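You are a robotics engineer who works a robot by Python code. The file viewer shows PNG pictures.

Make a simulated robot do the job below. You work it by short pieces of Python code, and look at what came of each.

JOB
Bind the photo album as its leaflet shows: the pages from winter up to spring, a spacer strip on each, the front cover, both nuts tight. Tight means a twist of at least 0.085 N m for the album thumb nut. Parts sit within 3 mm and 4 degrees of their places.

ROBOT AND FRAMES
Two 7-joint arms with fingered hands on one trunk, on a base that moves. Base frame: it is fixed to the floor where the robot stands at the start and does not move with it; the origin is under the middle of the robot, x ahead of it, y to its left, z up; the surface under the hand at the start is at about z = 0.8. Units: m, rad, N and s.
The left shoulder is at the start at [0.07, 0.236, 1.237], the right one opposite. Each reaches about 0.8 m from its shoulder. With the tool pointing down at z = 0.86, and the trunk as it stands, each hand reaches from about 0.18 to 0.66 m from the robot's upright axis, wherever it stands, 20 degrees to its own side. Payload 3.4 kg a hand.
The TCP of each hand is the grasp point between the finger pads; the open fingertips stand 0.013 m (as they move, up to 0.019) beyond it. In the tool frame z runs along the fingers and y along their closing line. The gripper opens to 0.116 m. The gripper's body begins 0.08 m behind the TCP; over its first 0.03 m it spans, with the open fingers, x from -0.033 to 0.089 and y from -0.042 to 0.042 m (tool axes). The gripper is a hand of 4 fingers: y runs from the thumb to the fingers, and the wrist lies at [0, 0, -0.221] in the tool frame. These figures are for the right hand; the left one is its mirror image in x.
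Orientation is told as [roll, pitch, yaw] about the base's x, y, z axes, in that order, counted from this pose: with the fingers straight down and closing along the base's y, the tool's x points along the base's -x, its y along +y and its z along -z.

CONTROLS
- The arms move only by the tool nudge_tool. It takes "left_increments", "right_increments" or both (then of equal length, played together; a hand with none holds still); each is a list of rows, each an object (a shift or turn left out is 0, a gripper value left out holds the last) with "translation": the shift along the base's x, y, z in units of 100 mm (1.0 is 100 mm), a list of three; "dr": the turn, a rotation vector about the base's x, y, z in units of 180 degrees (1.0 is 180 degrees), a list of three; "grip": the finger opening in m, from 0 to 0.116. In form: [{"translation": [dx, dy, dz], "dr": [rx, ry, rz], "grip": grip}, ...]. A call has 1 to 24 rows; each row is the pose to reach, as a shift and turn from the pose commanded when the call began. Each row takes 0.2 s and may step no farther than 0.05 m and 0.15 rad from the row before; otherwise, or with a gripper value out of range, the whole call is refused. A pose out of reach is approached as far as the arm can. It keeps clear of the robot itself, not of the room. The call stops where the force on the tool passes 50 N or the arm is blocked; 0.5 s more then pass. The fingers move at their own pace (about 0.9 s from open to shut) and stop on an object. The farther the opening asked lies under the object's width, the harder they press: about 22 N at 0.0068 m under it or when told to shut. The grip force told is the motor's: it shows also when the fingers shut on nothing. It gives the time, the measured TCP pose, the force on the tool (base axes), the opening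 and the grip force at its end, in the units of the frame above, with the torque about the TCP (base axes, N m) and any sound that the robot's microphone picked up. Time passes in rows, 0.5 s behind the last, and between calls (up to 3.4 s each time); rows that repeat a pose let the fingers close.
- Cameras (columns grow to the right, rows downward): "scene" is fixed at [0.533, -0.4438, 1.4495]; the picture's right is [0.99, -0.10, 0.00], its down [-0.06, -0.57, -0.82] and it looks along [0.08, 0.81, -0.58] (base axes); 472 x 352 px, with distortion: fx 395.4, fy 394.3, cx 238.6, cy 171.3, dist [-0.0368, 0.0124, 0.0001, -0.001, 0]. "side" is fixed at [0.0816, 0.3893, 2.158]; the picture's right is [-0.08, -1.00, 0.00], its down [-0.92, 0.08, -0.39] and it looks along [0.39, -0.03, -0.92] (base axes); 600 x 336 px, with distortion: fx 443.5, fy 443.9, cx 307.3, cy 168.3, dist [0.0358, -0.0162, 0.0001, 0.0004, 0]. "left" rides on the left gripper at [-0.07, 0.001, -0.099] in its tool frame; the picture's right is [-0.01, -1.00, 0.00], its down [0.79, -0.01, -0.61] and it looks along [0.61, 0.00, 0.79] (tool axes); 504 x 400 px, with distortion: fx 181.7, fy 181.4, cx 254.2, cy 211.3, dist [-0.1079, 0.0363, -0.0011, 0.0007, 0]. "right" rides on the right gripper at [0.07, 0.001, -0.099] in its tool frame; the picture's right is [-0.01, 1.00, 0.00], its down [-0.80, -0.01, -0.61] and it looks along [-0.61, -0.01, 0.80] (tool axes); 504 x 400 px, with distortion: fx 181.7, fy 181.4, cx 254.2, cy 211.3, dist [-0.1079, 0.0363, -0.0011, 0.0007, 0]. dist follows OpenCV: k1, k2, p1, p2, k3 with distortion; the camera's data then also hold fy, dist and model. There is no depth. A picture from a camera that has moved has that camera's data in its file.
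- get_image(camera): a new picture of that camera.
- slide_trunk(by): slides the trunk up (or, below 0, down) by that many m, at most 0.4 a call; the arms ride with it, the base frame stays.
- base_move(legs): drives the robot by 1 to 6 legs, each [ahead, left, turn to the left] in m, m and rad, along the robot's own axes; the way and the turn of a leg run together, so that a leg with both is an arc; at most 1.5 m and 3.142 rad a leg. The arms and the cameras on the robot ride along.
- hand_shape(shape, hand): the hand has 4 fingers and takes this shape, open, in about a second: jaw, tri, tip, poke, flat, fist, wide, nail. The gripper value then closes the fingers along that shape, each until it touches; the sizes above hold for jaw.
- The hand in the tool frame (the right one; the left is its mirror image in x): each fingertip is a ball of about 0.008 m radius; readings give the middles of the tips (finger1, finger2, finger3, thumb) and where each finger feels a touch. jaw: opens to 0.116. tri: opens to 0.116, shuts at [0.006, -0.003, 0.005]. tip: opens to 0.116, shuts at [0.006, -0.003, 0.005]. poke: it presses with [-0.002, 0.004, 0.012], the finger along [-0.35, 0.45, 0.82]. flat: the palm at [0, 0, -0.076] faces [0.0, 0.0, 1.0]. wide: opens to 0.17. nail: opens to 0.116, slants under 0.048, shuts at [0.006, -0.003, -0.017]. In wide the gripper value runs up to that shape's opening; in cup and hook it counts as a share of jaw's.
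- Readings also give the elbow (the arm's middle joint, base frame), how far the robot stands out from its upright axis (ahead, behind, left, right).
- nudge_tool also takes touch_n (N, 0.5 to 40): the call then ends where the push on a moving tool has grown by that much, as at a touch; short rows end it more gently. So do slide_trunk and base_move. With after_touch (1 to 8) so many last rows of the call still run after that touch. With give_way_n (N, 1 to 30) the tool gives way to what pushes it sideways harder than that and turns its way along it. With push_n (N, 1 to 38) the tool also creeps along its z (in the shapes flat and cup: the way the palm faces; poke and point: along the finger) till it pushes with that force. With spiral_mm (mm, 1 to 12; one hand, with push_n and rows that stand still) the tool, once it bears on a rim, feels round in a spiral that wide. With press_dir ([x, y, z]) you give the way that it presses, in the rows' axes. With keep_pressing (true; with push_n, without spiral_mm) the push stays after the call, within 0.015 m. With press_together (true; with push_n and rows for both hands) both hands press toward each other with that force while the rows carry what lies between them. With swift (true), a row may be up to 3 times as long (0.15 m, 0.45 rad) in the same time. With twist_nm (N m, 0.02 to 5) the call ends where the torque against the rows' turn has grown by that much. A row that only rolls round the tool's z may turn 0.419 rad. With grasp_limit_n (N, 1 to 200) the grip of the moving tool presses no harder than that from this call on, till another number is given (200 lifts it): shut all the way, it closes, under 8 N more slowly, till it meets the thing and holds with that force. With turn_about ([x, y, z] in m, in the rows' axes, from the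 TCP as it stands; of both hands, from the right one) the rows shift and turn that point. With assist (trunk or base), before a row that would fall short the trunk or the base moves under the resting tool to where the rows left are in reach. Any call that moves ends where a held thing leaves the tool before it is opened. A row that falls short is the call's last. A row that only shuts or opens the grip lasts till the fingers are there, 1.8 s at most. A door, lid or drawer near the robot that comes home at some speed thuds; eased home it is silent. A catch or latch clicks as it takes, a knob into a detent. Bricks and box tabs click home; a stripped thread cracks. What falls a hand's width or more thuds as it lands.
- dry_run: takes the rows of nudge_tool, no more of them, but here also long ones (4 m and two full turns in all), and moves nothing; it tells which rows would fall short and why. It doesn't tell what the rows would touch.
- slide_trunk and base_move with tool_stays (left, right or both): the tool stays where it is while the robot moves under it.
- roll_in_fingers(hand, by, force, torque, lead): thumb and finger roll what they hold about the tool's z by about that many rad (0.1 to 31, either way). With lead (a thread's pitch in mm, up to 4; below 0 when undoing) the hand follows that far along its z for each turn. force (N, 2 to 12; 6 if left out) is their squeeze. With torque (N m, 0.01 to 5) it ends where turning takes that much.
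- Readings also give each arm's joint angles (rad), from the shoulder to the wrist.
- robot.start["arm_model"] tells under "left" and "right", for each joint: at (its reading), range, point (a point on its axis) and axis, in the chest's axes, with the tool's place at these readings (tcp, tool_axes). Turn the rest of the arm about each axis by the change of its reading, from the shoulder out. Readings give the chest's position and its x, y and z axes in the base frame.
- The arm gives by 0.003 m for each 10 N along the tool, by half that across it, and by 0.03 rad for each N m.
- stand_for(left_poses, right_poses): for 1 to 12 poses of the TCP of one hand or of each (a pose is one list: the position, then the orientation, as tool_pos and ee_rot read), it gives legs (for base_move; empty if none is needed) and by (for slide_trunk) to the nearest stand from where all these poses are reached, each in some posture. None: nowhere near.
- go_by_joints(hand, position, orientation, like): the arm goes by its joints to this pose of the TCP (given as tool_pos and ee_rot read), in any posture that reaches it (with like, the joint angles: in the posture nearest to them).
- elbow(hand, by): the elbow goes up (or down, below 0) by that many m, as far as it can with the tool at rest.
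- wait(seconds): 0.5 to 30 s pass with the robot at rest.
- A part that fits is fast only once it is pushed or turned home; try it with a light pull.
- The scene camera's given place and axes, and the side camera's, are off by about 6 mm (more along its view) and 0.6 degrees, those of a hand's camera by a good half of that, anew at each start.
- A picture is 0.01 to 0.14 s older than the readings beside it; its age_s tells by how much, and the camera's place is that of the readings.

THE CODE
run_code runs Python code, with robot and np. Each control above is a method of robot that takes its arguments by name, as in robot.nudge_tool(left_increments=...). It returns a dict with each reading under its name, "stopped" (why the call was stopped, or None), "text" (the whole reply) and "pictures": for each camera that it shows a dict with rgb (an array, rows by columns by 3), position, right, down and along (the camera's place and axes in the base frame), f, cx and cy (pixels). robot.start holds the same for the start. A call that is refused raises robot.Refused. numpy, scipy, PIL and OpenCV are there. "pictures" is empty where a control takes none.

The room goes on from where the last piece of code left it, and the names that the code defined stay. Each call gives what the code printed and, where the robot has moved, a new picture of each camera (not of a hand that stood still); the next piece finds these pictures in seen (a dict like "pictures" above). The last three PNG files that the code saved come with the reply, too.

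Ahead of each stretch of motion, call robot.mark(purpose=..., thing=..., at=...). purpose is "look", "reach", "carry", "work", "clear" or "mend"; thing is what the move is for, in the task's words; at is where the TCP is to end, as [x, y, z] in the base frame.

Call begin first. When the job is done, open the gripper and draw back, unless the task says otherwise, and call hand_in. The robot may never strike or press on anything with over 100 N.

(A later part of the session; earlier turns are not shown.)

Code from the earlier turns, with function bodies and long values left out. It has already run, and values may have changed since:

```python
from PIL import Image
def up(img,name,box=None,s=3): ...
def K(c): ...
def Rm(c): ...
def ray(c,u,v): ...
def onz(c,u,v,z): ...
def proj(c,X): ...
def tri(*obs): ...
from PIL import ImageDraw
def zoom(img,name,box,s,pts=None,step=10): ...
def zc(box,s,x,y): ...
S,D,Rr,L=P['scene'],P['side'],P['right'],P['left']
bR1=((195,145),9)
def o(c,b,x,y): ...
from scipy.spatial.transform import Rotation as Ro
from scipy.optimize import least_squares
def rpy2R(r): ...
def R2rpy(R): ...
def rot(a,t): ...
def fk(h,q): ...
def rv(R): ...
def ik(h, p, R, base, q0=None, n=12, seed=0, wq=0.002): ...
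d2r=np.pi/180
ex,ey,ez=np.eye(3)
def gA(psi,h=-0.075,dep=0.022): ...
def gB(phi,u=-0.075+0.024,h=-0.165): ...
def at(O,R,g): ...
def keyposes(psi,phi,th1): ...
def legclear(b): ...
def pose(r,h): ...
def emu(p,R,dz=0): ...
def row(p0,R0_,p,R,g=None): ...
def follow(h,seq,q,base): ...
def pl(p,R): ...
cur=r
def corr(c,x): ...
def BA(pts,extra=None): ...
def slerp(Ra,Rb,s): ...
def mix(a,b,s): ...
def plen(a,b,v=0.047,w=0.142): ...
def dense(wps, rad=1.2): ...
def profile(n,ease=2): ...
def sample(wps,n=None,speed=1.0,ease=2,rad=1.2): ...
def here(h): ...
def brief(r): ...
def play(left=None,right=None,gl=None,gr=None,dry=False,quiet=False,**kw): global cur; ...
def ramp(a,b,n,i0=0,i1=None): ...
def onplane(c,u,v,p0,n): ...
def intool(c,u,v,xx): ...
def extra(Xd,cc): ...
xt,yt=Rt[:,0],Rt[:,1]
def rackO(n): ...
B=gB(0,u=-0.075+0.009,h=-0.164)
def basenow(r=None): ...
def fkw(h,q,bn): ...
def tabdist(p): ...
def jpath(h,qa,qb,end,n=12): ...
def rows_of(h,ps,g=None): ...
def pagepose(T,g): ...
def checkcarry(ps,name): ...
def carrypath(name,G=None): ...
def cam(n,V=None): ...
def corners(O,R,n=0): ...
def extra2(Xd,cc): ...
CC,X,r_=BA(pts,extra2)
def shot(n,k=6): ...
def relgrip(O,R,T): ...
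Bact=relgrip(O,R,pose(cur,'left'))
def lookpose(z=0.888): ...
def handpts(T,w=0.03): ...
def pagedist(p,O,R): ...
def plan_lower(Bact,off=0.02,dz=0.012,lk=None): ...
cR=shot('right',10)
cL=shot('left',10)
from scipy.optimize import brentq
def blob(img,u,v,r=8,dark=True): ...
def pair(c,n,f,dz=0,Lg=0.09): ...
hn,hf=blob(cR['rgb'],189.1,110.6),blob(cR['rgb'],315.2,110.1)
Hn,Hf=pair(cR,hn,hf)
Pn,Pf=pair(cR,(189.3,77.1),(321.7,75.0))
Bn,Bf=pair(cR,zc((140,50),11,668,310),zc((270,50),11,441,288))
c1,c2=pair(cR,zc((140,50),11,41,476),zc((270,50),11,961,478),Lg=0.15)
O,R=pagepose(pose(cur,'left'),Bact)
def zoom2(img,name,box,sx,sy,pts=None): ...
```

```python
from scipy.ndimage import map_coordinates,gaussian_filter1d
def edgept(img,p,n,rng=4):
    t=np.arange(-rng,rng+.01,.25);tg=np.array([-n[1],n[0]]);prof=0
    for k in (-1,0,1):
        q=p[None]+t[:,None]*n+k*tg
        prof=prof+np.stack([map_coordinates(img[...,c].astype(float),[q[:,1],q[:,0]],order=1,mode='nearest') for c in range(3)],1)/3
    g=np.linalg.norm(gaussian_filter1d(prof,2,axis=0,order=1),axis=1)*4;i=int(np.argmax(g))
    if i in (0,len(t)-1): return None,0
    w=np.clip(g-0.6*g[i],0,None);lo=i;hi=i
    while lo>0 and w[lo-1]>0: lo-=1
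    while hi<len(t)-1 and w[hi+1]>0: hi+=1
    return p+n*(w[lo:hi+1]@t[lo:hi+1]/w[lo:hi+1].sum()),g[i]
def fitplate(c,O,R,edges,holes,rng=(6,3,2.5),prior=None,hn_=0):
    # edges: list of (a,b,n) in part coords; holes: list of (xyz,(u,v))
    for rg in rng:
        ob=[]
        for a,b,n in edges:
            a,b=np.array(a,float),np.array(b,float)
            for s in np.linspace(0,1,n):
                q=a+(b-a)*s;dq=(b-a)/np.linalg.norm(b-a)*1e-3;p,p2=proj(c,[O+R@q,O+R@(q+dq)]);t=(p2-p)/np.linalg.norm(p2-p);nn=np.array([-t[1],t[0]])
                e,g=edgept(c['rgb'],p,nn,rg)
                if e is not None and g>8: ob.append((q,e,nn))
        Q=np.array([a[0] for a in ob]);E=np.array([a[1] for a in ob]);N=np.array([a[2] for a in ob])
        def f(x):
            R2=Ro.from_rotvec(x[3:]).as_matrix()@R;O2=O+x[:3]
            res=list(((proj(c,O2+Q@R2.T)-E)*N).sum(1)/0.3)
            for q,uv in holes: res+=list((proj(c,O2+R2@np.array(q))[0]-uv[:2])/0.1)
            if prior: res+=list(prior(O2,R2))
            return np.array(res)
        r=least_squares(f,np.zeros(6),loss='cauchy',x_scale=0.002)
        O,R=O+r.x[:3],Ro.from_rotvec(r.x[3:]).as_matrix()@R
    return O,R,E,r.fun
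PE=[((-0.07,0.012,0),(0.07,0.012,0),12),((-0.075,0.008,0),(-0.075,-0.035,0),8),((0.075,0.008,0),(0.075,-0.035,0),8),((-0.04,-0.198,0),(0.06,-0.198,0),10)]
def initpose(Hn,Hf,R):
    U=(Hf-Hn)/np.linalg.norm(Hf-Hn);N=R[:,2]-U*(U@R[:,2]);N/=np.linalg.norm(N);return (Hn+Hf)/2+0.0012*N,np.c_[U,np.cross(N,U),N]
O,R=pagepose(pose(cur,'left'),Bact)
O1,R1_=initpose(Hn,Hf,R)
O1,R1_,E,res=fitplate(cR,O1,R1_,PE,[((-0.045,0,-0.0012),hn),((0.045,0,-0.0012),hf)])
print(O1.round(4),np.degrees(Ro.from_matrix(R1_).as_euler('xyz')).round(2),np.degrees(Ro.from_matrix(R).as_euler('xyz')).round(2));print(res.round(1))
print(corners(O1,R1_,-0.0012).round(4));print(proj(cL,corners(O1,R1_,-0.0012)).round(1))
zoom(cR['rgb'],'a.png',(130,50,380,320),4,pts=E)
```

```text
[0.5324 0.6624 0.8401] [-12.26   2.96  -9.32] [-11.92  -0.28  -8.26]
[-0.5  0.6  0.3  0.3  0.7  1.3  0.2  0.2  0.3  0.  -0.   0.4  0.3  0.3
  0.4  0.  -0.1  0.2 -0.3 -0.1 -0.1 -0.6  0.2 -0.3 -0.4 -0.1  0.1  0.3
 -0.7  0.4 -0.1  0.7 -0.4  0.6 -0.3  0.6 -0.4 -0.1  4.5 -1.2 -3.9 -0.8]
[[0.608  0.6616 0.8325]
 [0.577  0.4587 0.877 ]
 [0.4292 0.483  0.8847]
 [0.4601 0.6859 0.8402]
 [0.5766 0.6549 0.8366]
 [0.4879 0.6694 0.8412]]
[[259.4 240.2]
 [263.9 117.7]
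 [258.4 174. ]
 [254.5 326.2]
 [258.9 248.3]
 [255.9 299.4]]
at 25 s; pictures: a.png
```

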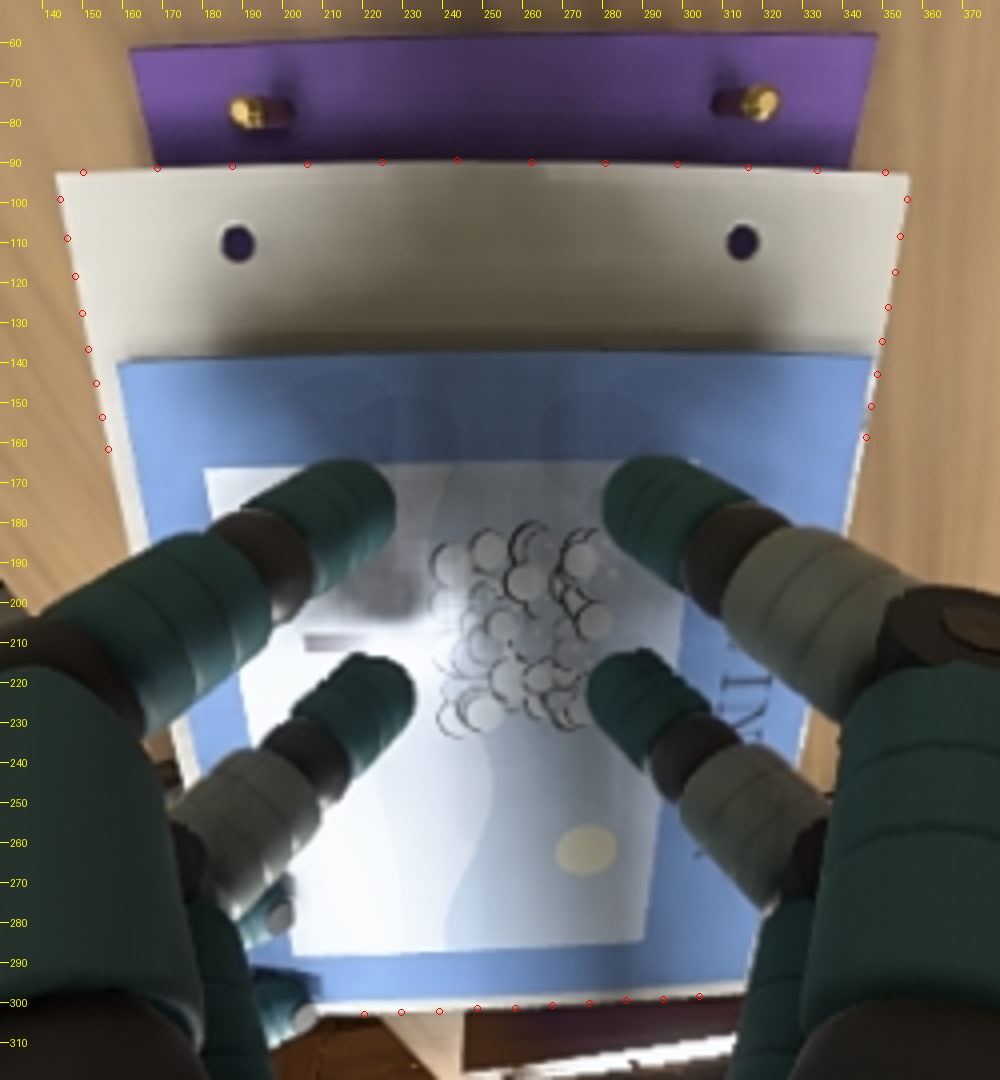

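```python
def postframe(Pn,Pf):
    d=Pf-Pn;return (Pn+Pf)/2,rot(ez,np.arctan2(d[1],d[0]))
def moved(T,O,R,O2,R2):
    dR=R2@R.T;return (O2+dR@(T[0]-O),dR@T[1])
PC,PR=postframe(Pn,Pf);Rdes=PR@rot(ex,-12*d2r)
def pagetarget(dz,dh=0): return PC+dz*ez+dh*PR[:,1]+0.0012*Rdes[:,2],Rdes
a=here('left')
w1=moved(a,O1,R1_,*pagetarget(0.009,-0.017));w2=moved(a,O1,R1_,*pagetarget(0.008));w3=moved(a,O1,R1_,*pagetarget(0.004))
ps=[mix(a,w1,.5),w1,mix(w1,w2,.5),w2,w3,w3]
robot.mark(purpose="carry",thing="winter page",at=w3[0].tolist())
r=play(left=ps)
cR=shot('right',8);cL=shot('left',8)
zoom(cR['rgb'],'a.png',(160,50,350,115),7,step=5,pts=proj(cR,[Pn,Pf]))
zoom2(cL['rgb'],'b.png',(240,100,290,330),16,4)
```

```text
err left [-0.9  1.1  1.4] [-0.0044 -0.0015 -0.0011]
t 26.4 stopped: None
  left [0.4525, 0.5317, 0.8767] [1.624, -0.215, -1.703] F [-0.3, -0.6, -0.2] T [-0.04, 0.06, 0.0] w 0.0027 gf 22.5 q [-0.417, 0.11, -0.899, 1.613, 0.719, 0.595, -0.71]
  right [0.5262, 0.6131, 0.8897] [0.006, -0.003, -1.715] F [-0.5, -0.6, 0.2] T [0.01, 0.0, -0.02] w 0.0306 gf 0.2 q [1.169, 0.422, -1.506, 1.702, 1.19, -1.52, 1.772]
  | left_touch: [[-0.0186, 0.0019, 0.0033], [0.0186, 0.0023, 0.0042], [0.0189, -0.0026, 0.0049], [-0.0192, -0.0033, 0.0042]]
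  | left joints allow a turn about the tool's z of: [1.92, -4.014]
at 26 s; pictures: scene, left, side, a.png, b.png
```

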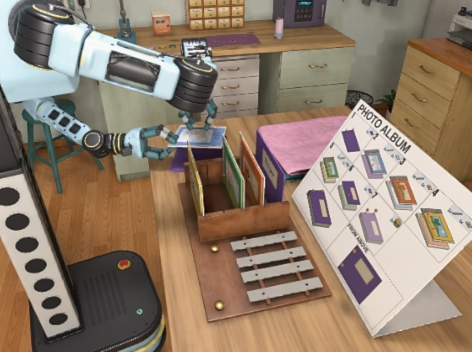

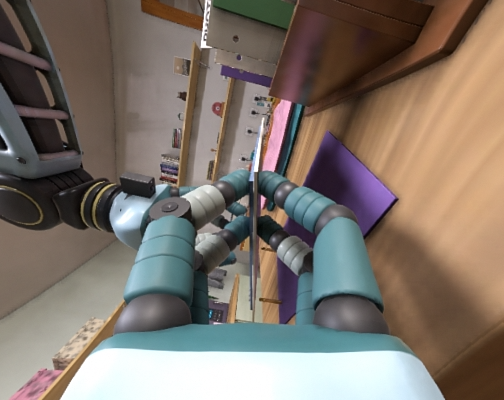

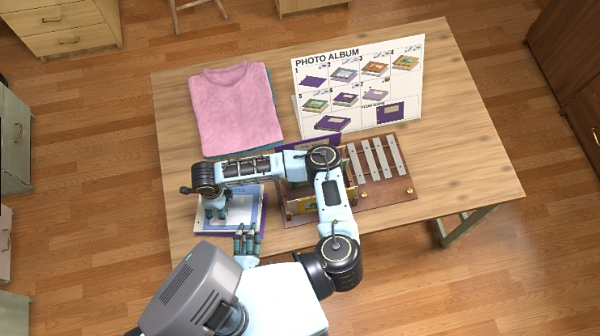

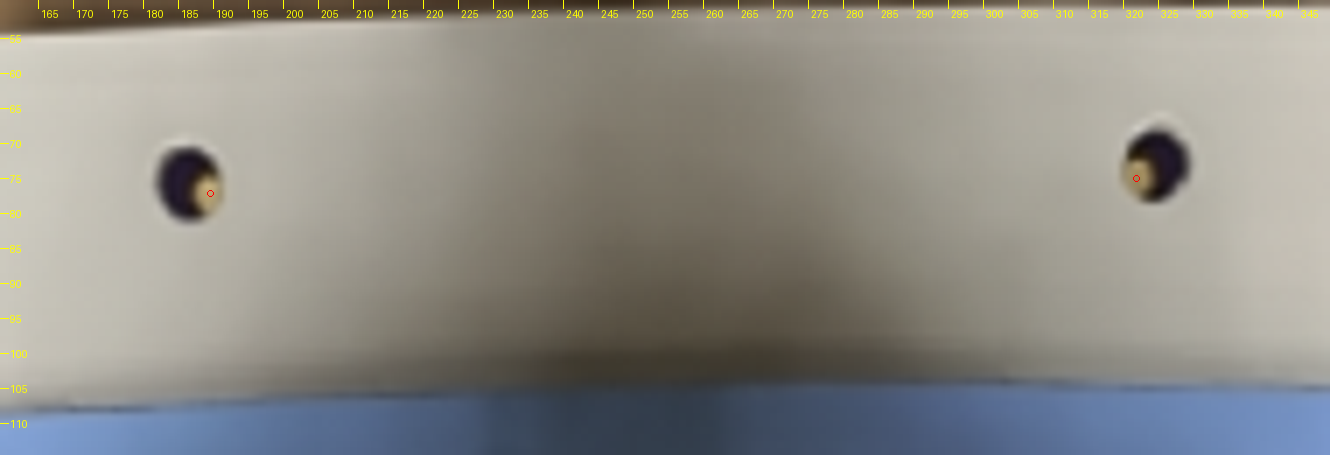

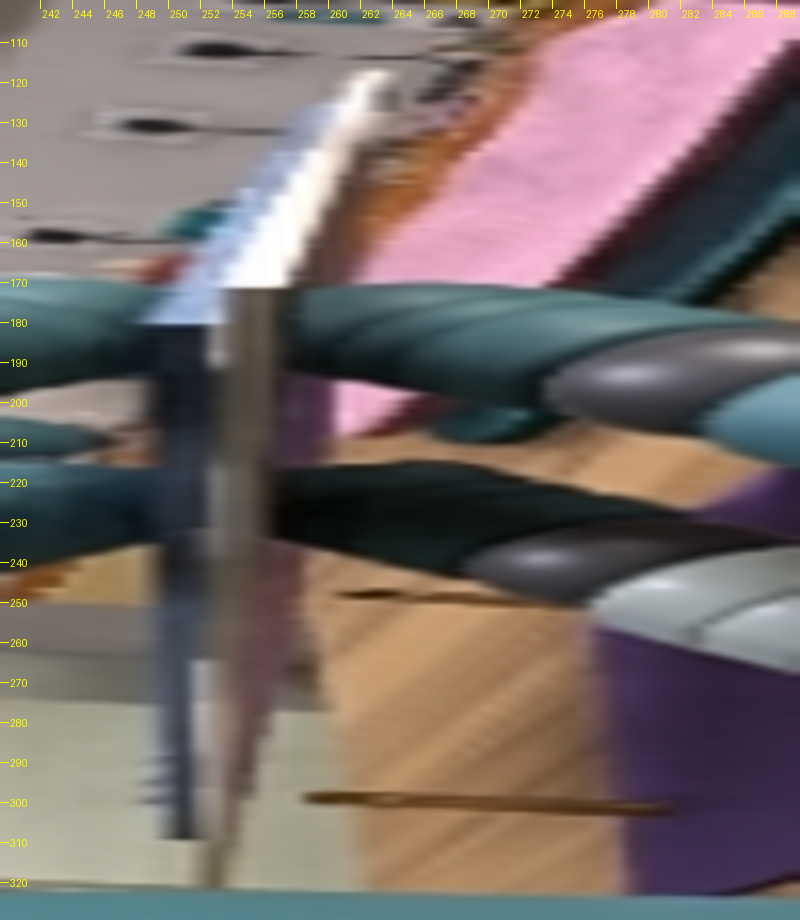

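```python
def blob2(img,u,v,r=8,ch=2,lo=.2,hi=.5):
    g=img[...,ch].astype(float)
    for _ in range(3):
        u0,v0=int(round(u)),int(round(v))
        yy,xx=np.mgrid[v0-r:v0+r+1,u0-r:u0+r+1];w=g[v0-r:v0+r+1,u0-r:u0+r+1];rr=np.hypot(xx-u,yy-v)
        ring=(rr>r-1.2)&(rr<=r+.8);Am=np.c_[np.ones(ring.sum()),xx[ring]-u,yy[ring]-v];co=np.linalg.lstsq(Am,w[ring],rcond=None)[0]
        bg=co[0]+co[1]*(xx-u)+co[2]*(yy-v);core=np.percentile(w[rr<4],15)
        a=np.clip((bg-w)/(bg-core),0,1);a=np.clip((a-lo)/(hi-lo),0,1)*(rr<=r-1)
        u,v=(a*xx).sum()/a.sum(),(a*yy).sum()/a.sum()
    return round(float(u),2),round(float(v),2),round(float(2*np.sqrt(a.sum()/np.pi)),2)
def measure_page(cR,O,R,hguess=None,edges=None,show=True):
    hg=hguess or proj(cR,corners(O,R,-0.0012)[[5,4]])
    hn,hf=blob2(cR['rgb'],*hg[0]),blob2(cR['rgb'],*hg[1])
    Hn,Hf=pair(cR,hn,hf,dz=0.09*R[2,0]);O,R=initpose(Hn,Hf,R)
    O,R,E,res=fitplate(cR,O,R,edges or PE,[((-0.045,0,-0.0012),hn),((0.045,0,-0.0012),hf)])
    Hn,Hf=pair(cR,hn,hf,dz=0.09*R[2,0]);O,R=initpose(Hn,Hf,R)
    print('holes px',hn,hf,'euler',np.degrees(Ro.from_matrix(R).as_euler('xyz')).round(2),'rms',np.sqrt(np.mean(res[:-4]**2)).round(2),len(E))
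    print('near-post',((Hn-Pn)@PR*1000).round(2),'far-post',((Hf-Pf)@PR*1000).round(2))
    return O,R,E
O2,R2_,E=measure_page(cR,*pagetarget(0.005),hguess=[(186.3,75.9),(324.6,73.2)])
```

```text
holes px (186.39, 75.76, 9.99) (324.74, 73.17, 9.89) euler [-12.44   0.23  -8.1 ] rms 0.31 38
near-post [-0.08  0.72  6.17] far-post [-0.08  0.92  5.81]
at 26 s; pictures: none, as the robot has not moved
```

```python
a=here('left');b=(a[0]-0.0008*PR[:,1]-0.0065*ez,a[1])
r=play(left=[mix(a,b,.4),mix(a,b,.8),b,b])
cR=shot('right',8);cL=shot('left',8)
zoom(cR['rgb'],'a.png',(160,50,350,115),7,step=5,pts=proj(cR,[Pn,Pf]))
zoom2(cL['rgb'],'b.png',(240,100,290,330),16,4)
```

```text
err left [-0.3  3.4  0.9] [-0.0025 -0.0027  0.0021]
t 27.3 stopped: None
  left [0.453, 0.5333, 0.8697] [1.625, -0.213, -1.7] F [0.4, -0.9, 0.4] T [0.0, 0.03, -0.02] w 0.003 gf 22.0 q [-0.4, 0.106, -0.906, 1.578, 0.712, 0.616, -0.693]
  right [0.5262, 0.6132, 0.8897] [0.006, -0.003, -1.715] F [-0.6, -0.5, -0.4] T [-0.06, -0.01, 0.0] w 0.0306 gf 0.1 q [1.169, 0.422, -1.506, 1.702, 1.19, -1.52, 1.772]
  | left_touch: [[-0.019, 0.0023, 0.0037], [0.0187, 0.0021, 0.0027], [0.0197, -0.0033, 0.0046], [-0.0183, -0.0023, 0.004]]
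  | left joints allow a turn about the tool's z of: [1.92, -4.014]
at 27 s; pictures: scene, left, side, a.png, b.png
```

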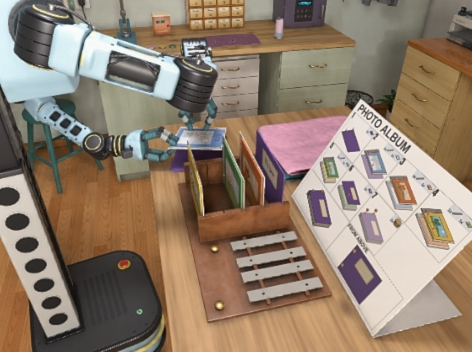

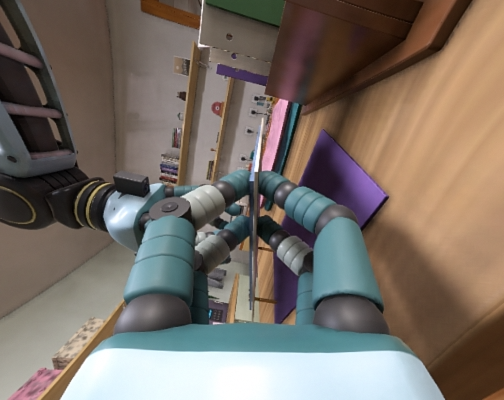

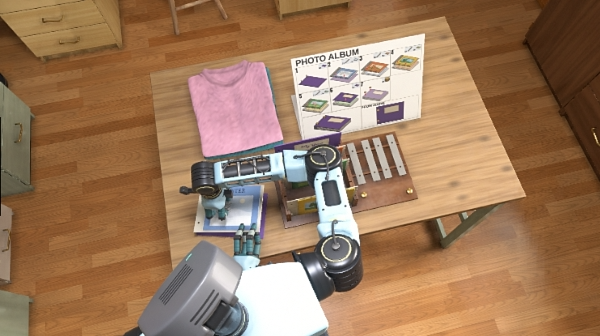

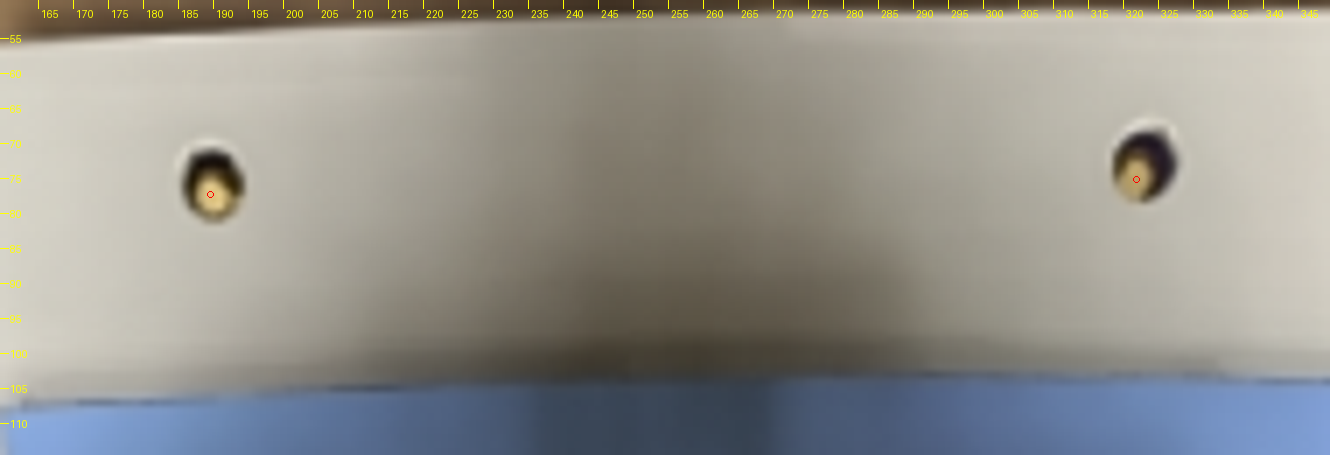

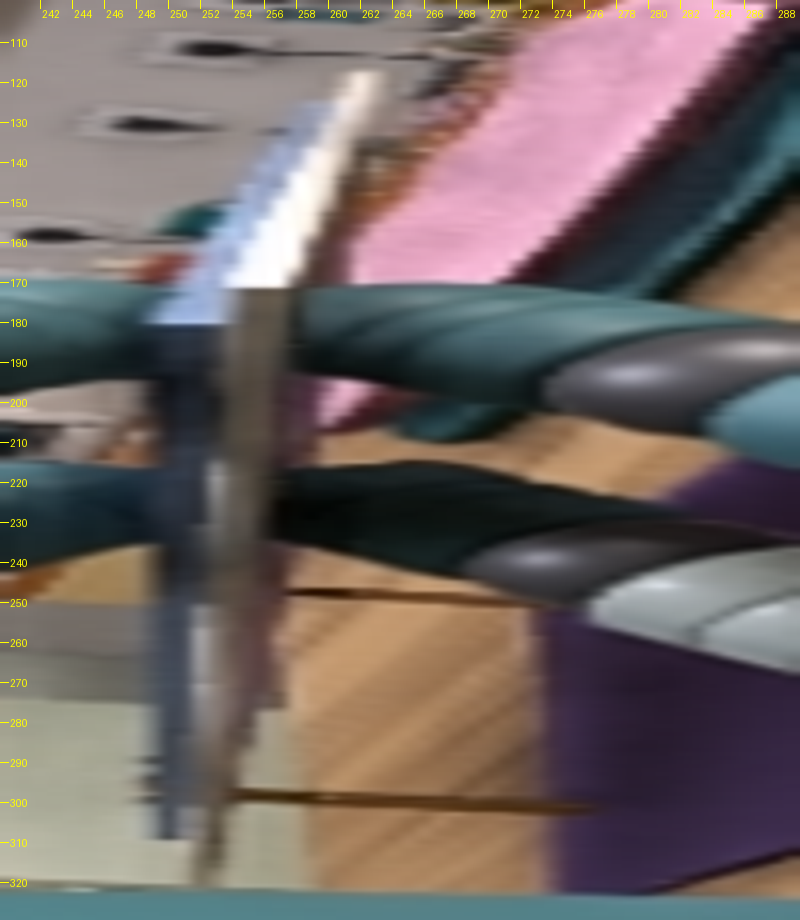

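```python
O3,R3_,E=measure_page(cR,O2,R2_,hguess=[(189.8,76),(323,73.3)])
a=here('left');b=(a[0]-0.0018*PR[:,1]-0.0003*PR[:,0]-0.001*ez,a[1]);c_=(b[0]-0.002*ez,b[1])
r=play(left=[b,b,c_,c_])
cR=shot('right',8);cL=shot('left',8)
zoom(cR['rgb'],'a.png',(160,50,350,115),7,step=5,pts=proj(cR,[Pn,Pf]))
zoom2(cL['rgb'],'b.png',(240,100,290,330),16,4)
```

```text
holes px (189.93, 75.78, 8.93) (323.0, 73.18, 9.56) euler [-12.11  -0.23  -8.05] rms 0.36 38
near-post [0.47 0.82 0.09] far-post [0.47 1.11 0.46]
  err left [-0.2  1.5  0.8] [-0.0025 -0.0027  0.0021]
t 28.5 stopped: None
  left [0.4525, 0.5296, 0.8666] [1.625, -0.213, -1.7] F [0.0, 0.7, 0.8] T [0.01, 0.03, 0.02] w 0.003 gf 21.7 q [-0.396, 0.101, -0.911, 1.559, 0.707, 0.63, -0.686]
  right [0.5262, 0.6132, 0.8897] [0.006, -0.003, -1.715] F [0.5, 0.2, 0.5] T [-0.01, 0.01, 0.01] w 0.0306 gf 0.1 q [1.169, 0.422, -1.506, 1.702, 1.19, -1.52, 1.772]
  | left_touch: [[-0.0202, 0.002, 0.0042], [0.0193, 0.0019, 0.0039], [0.0193, -0.0034, 0.0035], [-0.0192, -0.003, 0.0041]]
  | left joints allow a turn about the tool's z of: [1.92, -3.84]
at 29 s; pictures: scene, left, side, a.png, b.png
```

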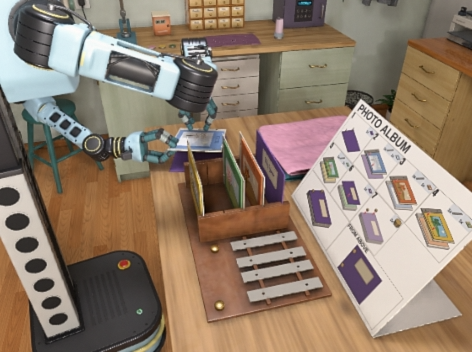

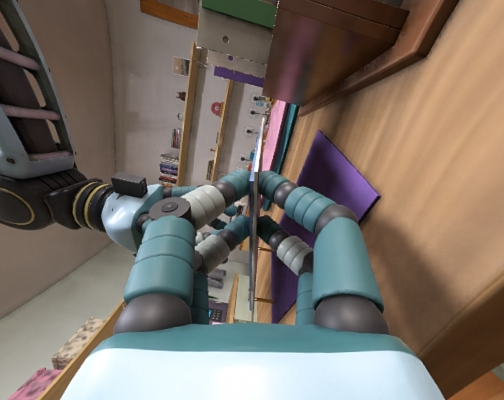

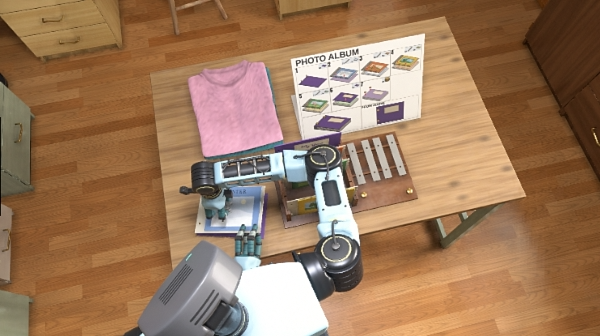

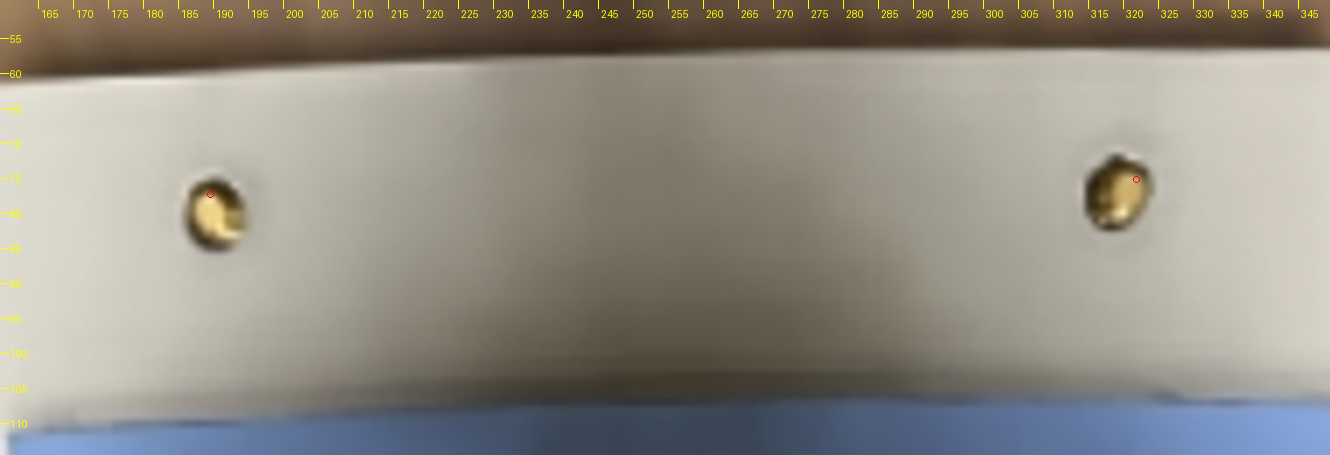

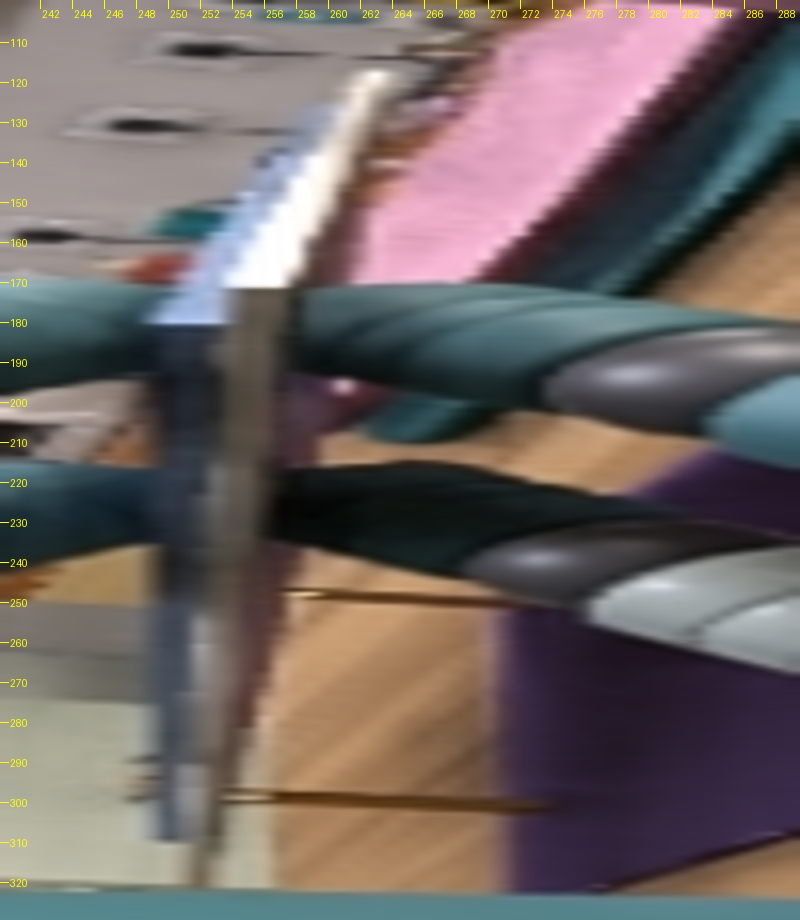

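```python
a=here('left');b=(a[0]-0.005*ez+0.0003*PR[:,1],a[1])
r=play(left=[mix(a,b,.5),b,b])
cR=shot('right',8);cL=shot('left',8)
zoom(cR['rgb'],'a.png',(160,50,350,115),7,step=5,pts=proj(cR,[Pn,Pf]))
zoom2(cL['rgb'],'b.png',(240,100,290,330),16,4)
```

```text
err left [-1.   2.7 -0.6] [-0.0025 -0.0027  0.0011]
t 29.3 stopped: None
  left [0.4518, 0.5311, 0.8602] [1.625, -0.213, -1.701] F [-0.6, 0.4, 0.7] T [-0.06, 0.02, 0.01] w 0.003 gf 21.9 q [-0.386, 0.101, -0.916, 1.534, 0.703, 0.644, -0.672]
  right [0.5262, 0.6132, 0.8897] [0.006, -0.003, -1.715] F [0.5, -0.1, 0.4] T [0.0, 0.0, -0.03] w 0.0306 gf 0.0 q [1.169, 0.422, -1.506, 1.702, 1.19, -1.52, 1.772]
  | left_touch: [[-0.0185, 0.0017, 0.0041], [0.0187, 0.0019, 0.0035], [0.0191, -0.003, 0.0041], [-0.019, -0.0026, 0.0034]]
  | left joints allow a turn about the tool's z of: [1.92, -3.84]
at 29 s; pictures: scene, left, side, a.png, b.png
```

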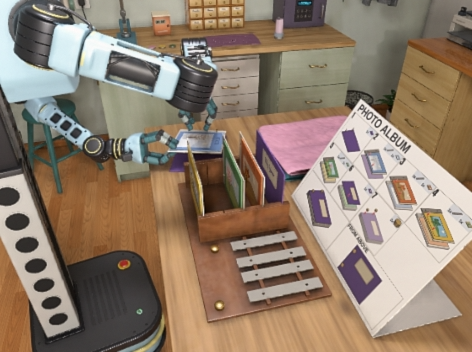

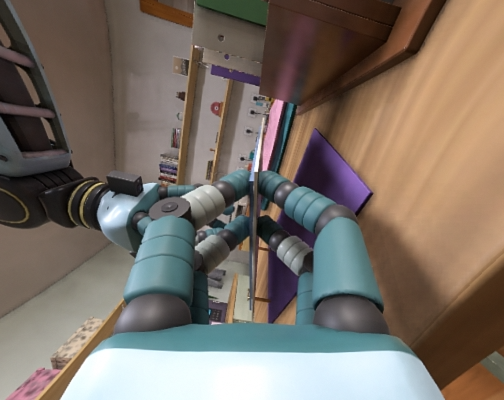

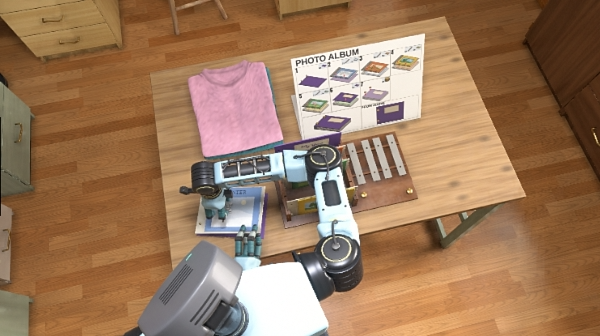

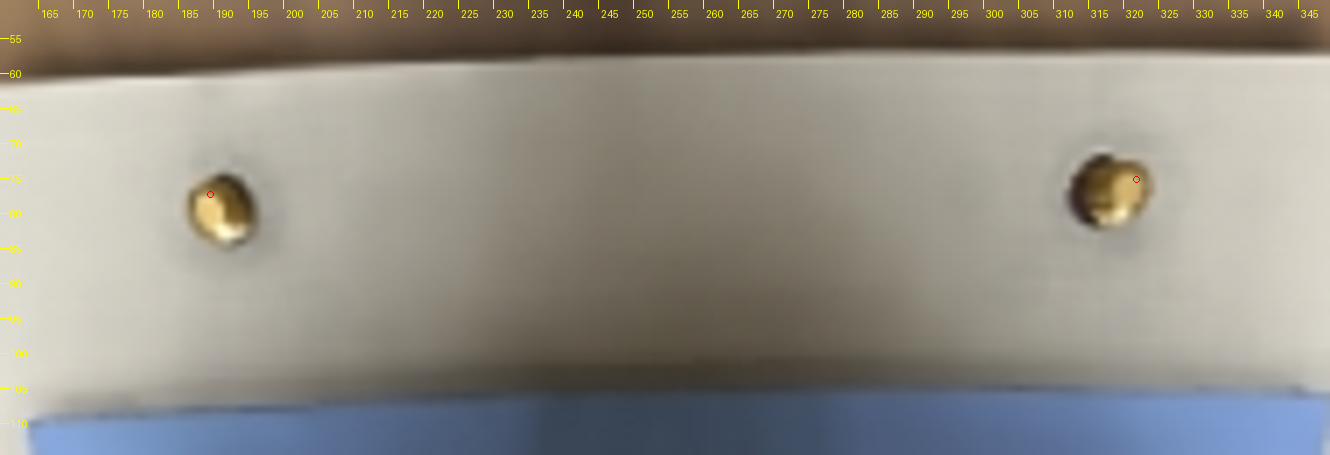

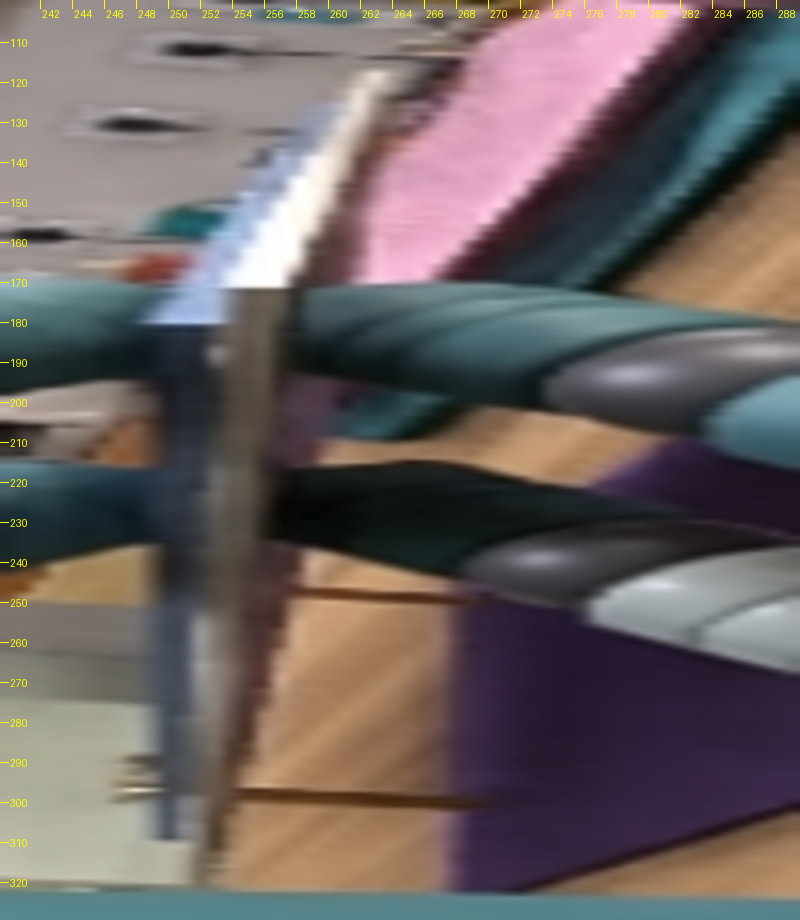

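```python
def Bori(roll,pitch,PRm=None): # hand orientation for the laying hand
    PRm=PR if PRm is None else PRm
    return PRm@rot(ey,pitch*d2r)@rot(ex,-roll*d2r)@B[1]
def laydown(ztip,opening=0.012,pitch=30):
    a=here('left');m=pose(cur,'left');off=a[0]-m[0]
    low0=m[0]+m[1]@np.array([0,-0.0105,0.005])
    roll=np.degrees(np.arcsin((ztip+0.008-stack)/0.164))
    R2=Bori(roll,pitch);low=low0-0.003*PR[:,1];low[2]=ztip
    b=(low-R2@np.array([0,-(opening/2+0.008),0.005])+off,R2)
    ps=[]
    for s in (0.06,0.22,0.42,0.62,0.82,0.95,1.0):
        q=mix(a,b,s);ps.append(q)
    return ps
def lowest(T,w=0.012):
    P_=handpts(T,w);return (P_[:,2]-np.array([0.008,0.0105,0.012]*4+[0.02])).min()
stack=0.803
ps=laydown(0.821);print([round(lowest(p),4) for p in [here('left')]+ps])
if play(left=ps,dry=True):
    robot.mark(purpose="carry",thing="winter page",at=ps[-1][0].tolist())
    r=play(left=ps,gl=[0.009,0.011]+[0.012]*5)
    cR=shot('right',4);zoom(cR['rgb'],'a.png',(130,40,380,330),4)
```

```text
[np.float64(0.8022), np.float64(0.8022), np.float64(0.8024), np.float64(0.8031), np.float64(0.8043), np.float64(0.806), np.float64(0.8072), np.float64(0.8077)]
7 rows: every row is in reach
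  err left [-0.9  3.3  0. ] [-0.0009 -0.0092 -0.0064]
t 31.8 stopped: None
  left [0.4596, 0.5277, 0.8361] [1.051, -0.138, -1.642] F [0.1, 0.4, -1.0] T [0.01, -0.02, 0.05] w 0.011 gf 0.0 q [-0.469, 0.017, -0.853, 1.866, 2.274, 0.564, -2.365]
  right [0.5259, 0.613, 0.8893] [0.006, -0.003, -1.715] F [0.6, -0.4, 0.8] T [-0.01, 0.04, -0.04] w 0.0306 gf 0.1 q [1.173, 0.424, -1.504, 1.707, 1.192, -1.524, 1.775]
  | left_touch: [-, [0.0193, 0.0046, 0.0074], -, [-0.019, -0.0061, 0.0014]]
  | left joints allow a turn about the tool's z of: [1.92, -0.349]
at 32 s; pictures: scene, left, side, a.png
```

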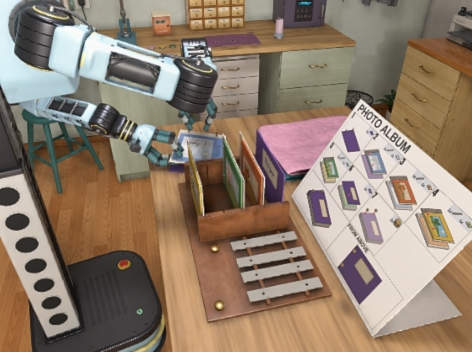

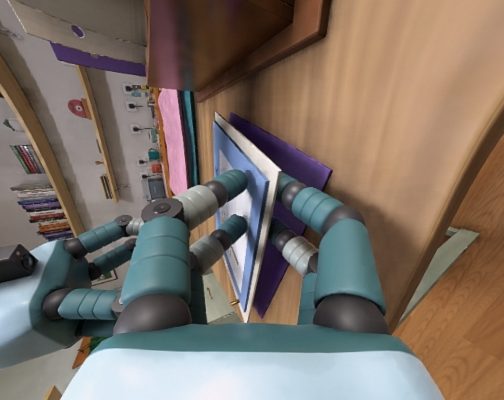

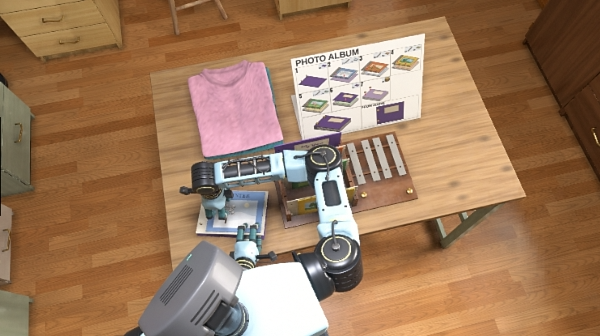

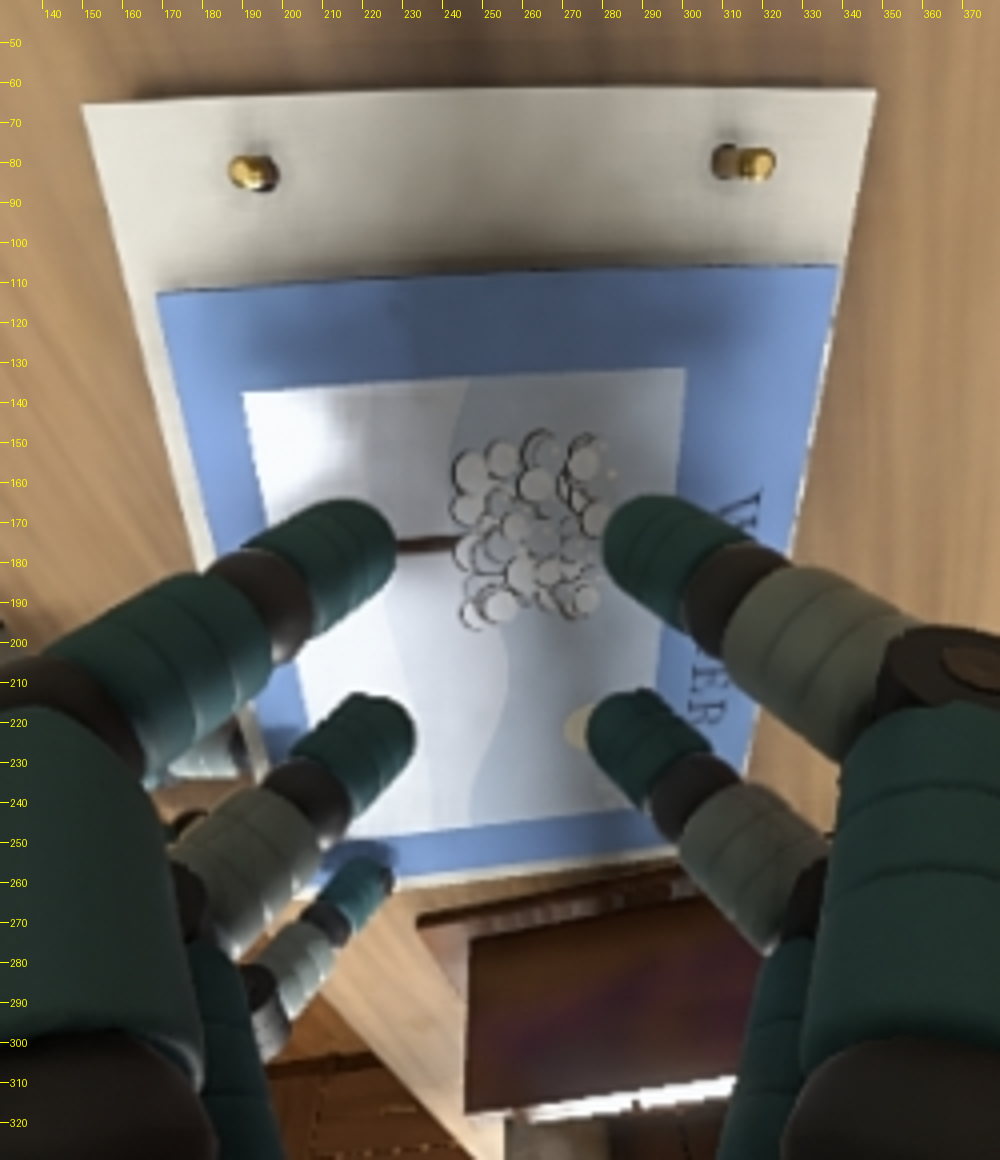

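```python
a=here('left');b=(a[0]-0.04*PR[:,0]+0.001*ez,a[1])
robot.mark(purpose="clear",thing="winter page",at=b[0].tolist())
r=play(left=[mix(a,b,s) for s in (0.15,0.45,0.8,1)],gl=[0.016,0.016,0.016,0.016])
cR=shot('right',8);cL=shot('left',4);zoom(cR['rgb'],'a.png',(130,40,380,330),4);zoom(cL['rgb'],'b.png',(160,90,340,330),5)
```

```text
err left [-0.5  3.2  0.5] [-0.0047 -0.007  -0.0046]
t 33.1 stopped: None
  left [0.4204, 0.5333, 0.8376] [1.049, -0.142, -1.64] F [0.2, -1.0, 0.4] T [0.0, 0.03, -0.01] w 0.0148 gf 0.0 q [-0.597, 0.082, -0.848, 1.953, 2.182, 0.522, -2.313]
  right [0.5266, 0.6138, 0.8894] [0.006, -0.003, -1.715] F [0.3, 0.4, 0.7] T [-0.03, 0.03, -0.01] w 0.0306 gf 0.2 q [1.171, 0.424, -1.504, 1.703, 1.192, -1.522, 1.773]
  | left joints allow a turn about the tool's z of: [1.92, -0.698]
at 33 s; pictures: scene, left, side, a.png, b.png
```

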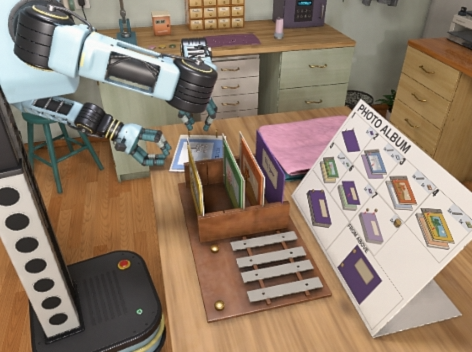

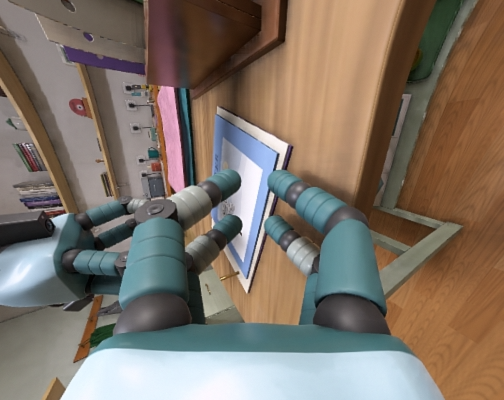

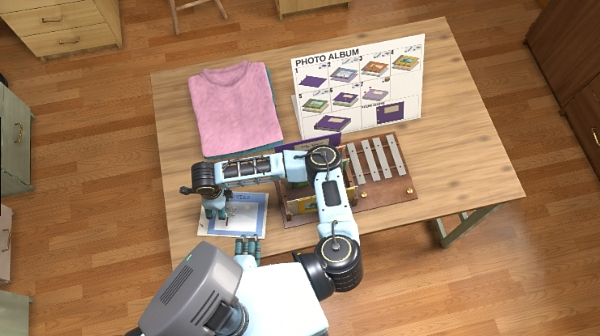

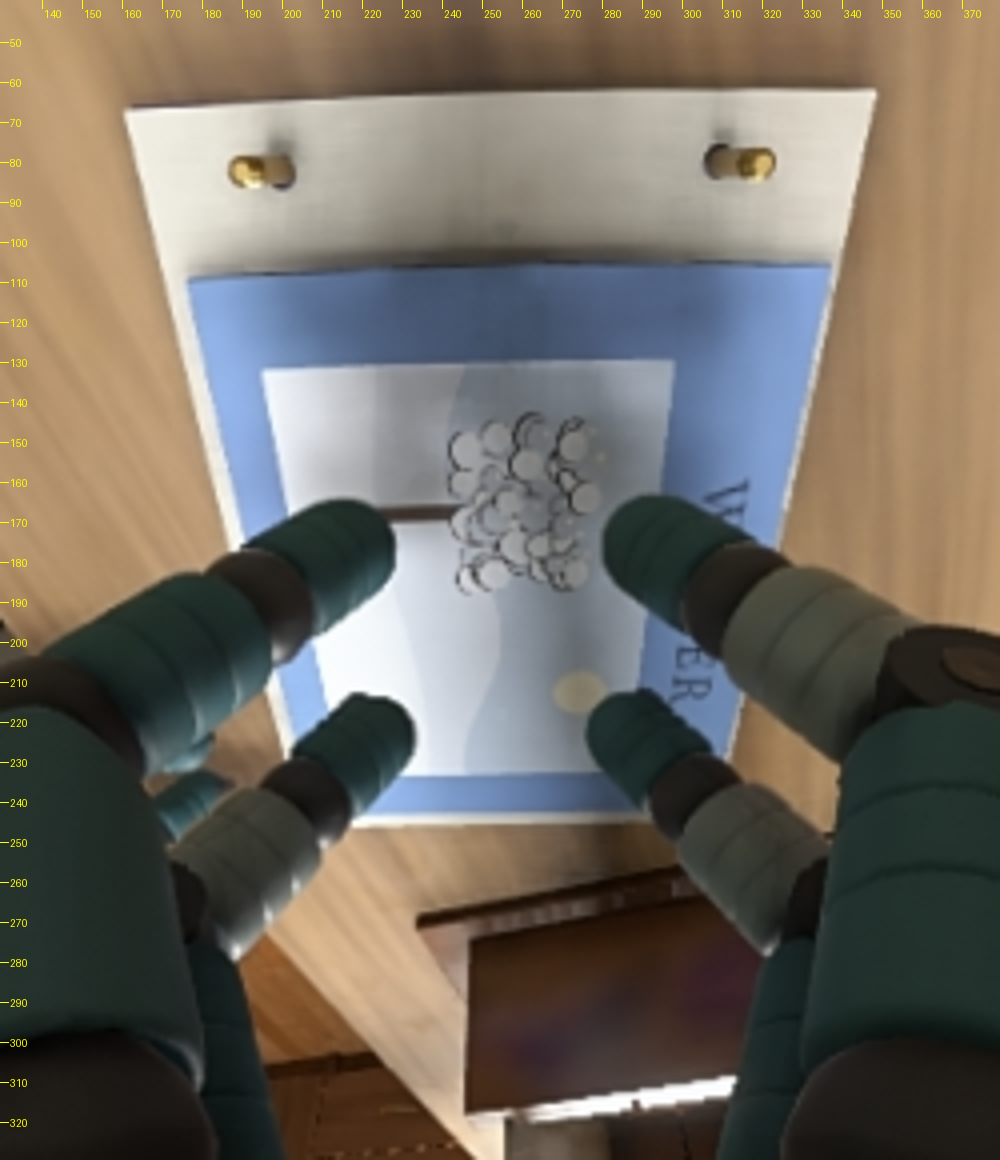

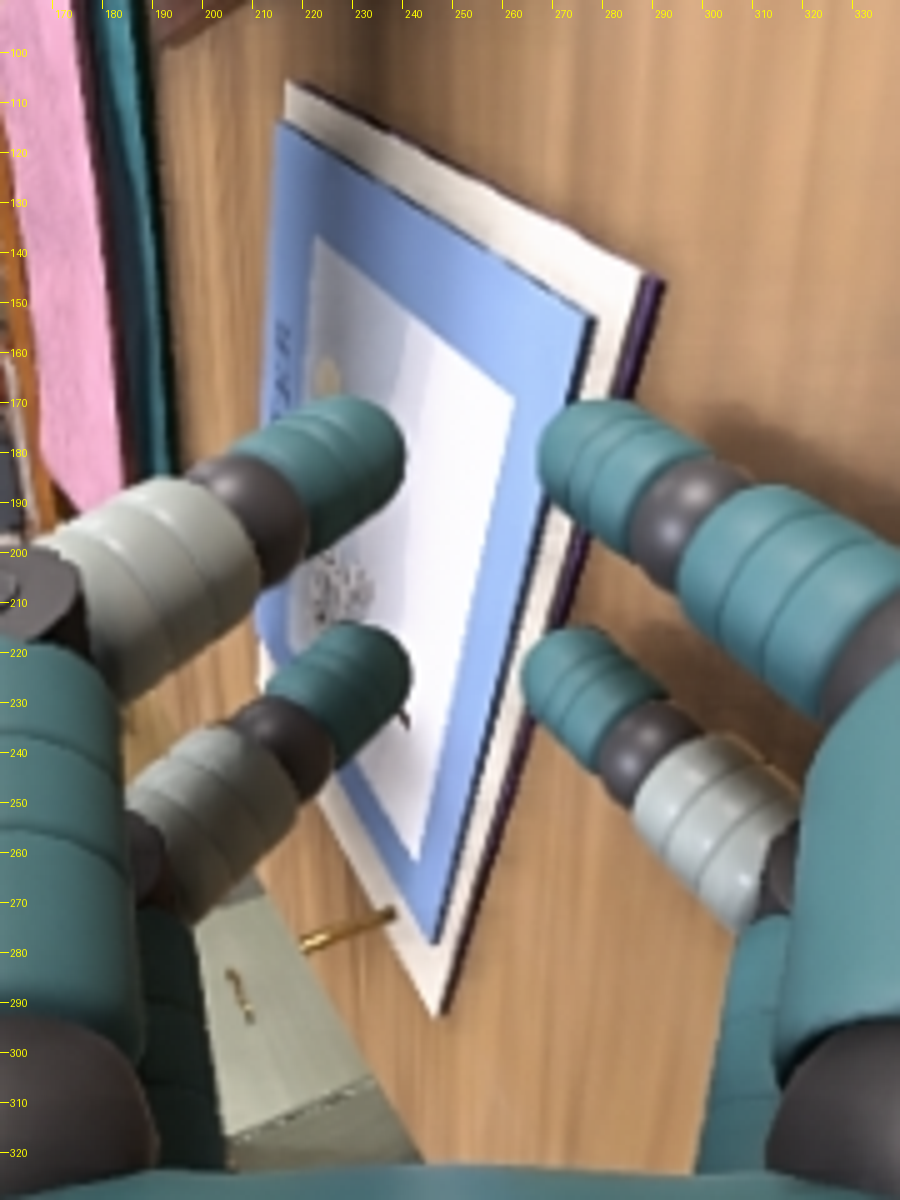

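```python
def tipblob(img,u,v,r=4):
    # centre of the bright flat top of a post
    g=img[...,0].astype(float)+img[...,1]-0.5*img[...,2]
    u0,v0=int(round(u)),int(round(v));yy,xx=np.mgrid[v0-r:v0+r+1,u0-r:u0+r+1];w=g[v0-r:v0+r+1,u0-r:u0+r+1]
    return w
zoom(cR['rgb'],'a.png',(175,65,215,100),20,step=5);zoom(cR['rgb'],'b.png',(298,63,338,98),20,step=5)
for i in (1,2,3,4):
    n_,f_=X['s%dn'%i],X['s%df'%i];print(i,((n_+f_)/2).round(4),np.degrees(np.arctan2(*(f_-n_)[1::-1])).round(2),((n_+f_)/2@yt).round(4))
Rc0=corr(Rr,CC['right'])
cs=[onz(Rc0,*zc(*bR1,x,y),0.821) for x,y in [(819,409),(927,395),(931,853),(846,858),(231,487),(334,476),(452,906),(364,910)]]
print([(round(c@xt,4),round(c@yt,4)) for c in cs])
print('wall',[ (round(c@xt,4),round(c@yt,4)) for c in [onz(Rc0,*zc(*bR1,x,y),0.807) for x,y in [(1030,95),(1022,840)]]])
```

```text
1 [0.6593 0.1798 0.82  ] 8.36 0.081
2 [0.6671 0.1307 0.8196] 8.62 0.0313
3 [0.6732 0.0912 0.8194] 8.5 -0.0087
4 [0.6799 0.0436 0.8197] 8.18 -0.0567
[(np.float64(0.6035), np.float64(0.0687)), (np.float64(0.6035), np.float64(0.0931)), (np.float64(0.7529), np.float64(0.0923)), (np.float64(0.751), np.float64(0.0685)), (np.float64(0.6032), np.float64(-0.0683)), (np.float64(0.6041), np.float64(-0.0436)), (np.float64(0.7532), np.float64(-0.0445)), (np.float64(0.7511), np.float64(-0.0701))]
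wall [(np.float64(0.542), np.float64(0.1188)), (np.float64(0.7671), np.float64(0.1213))]
at 33 s; pictures: a.png, b.png
```

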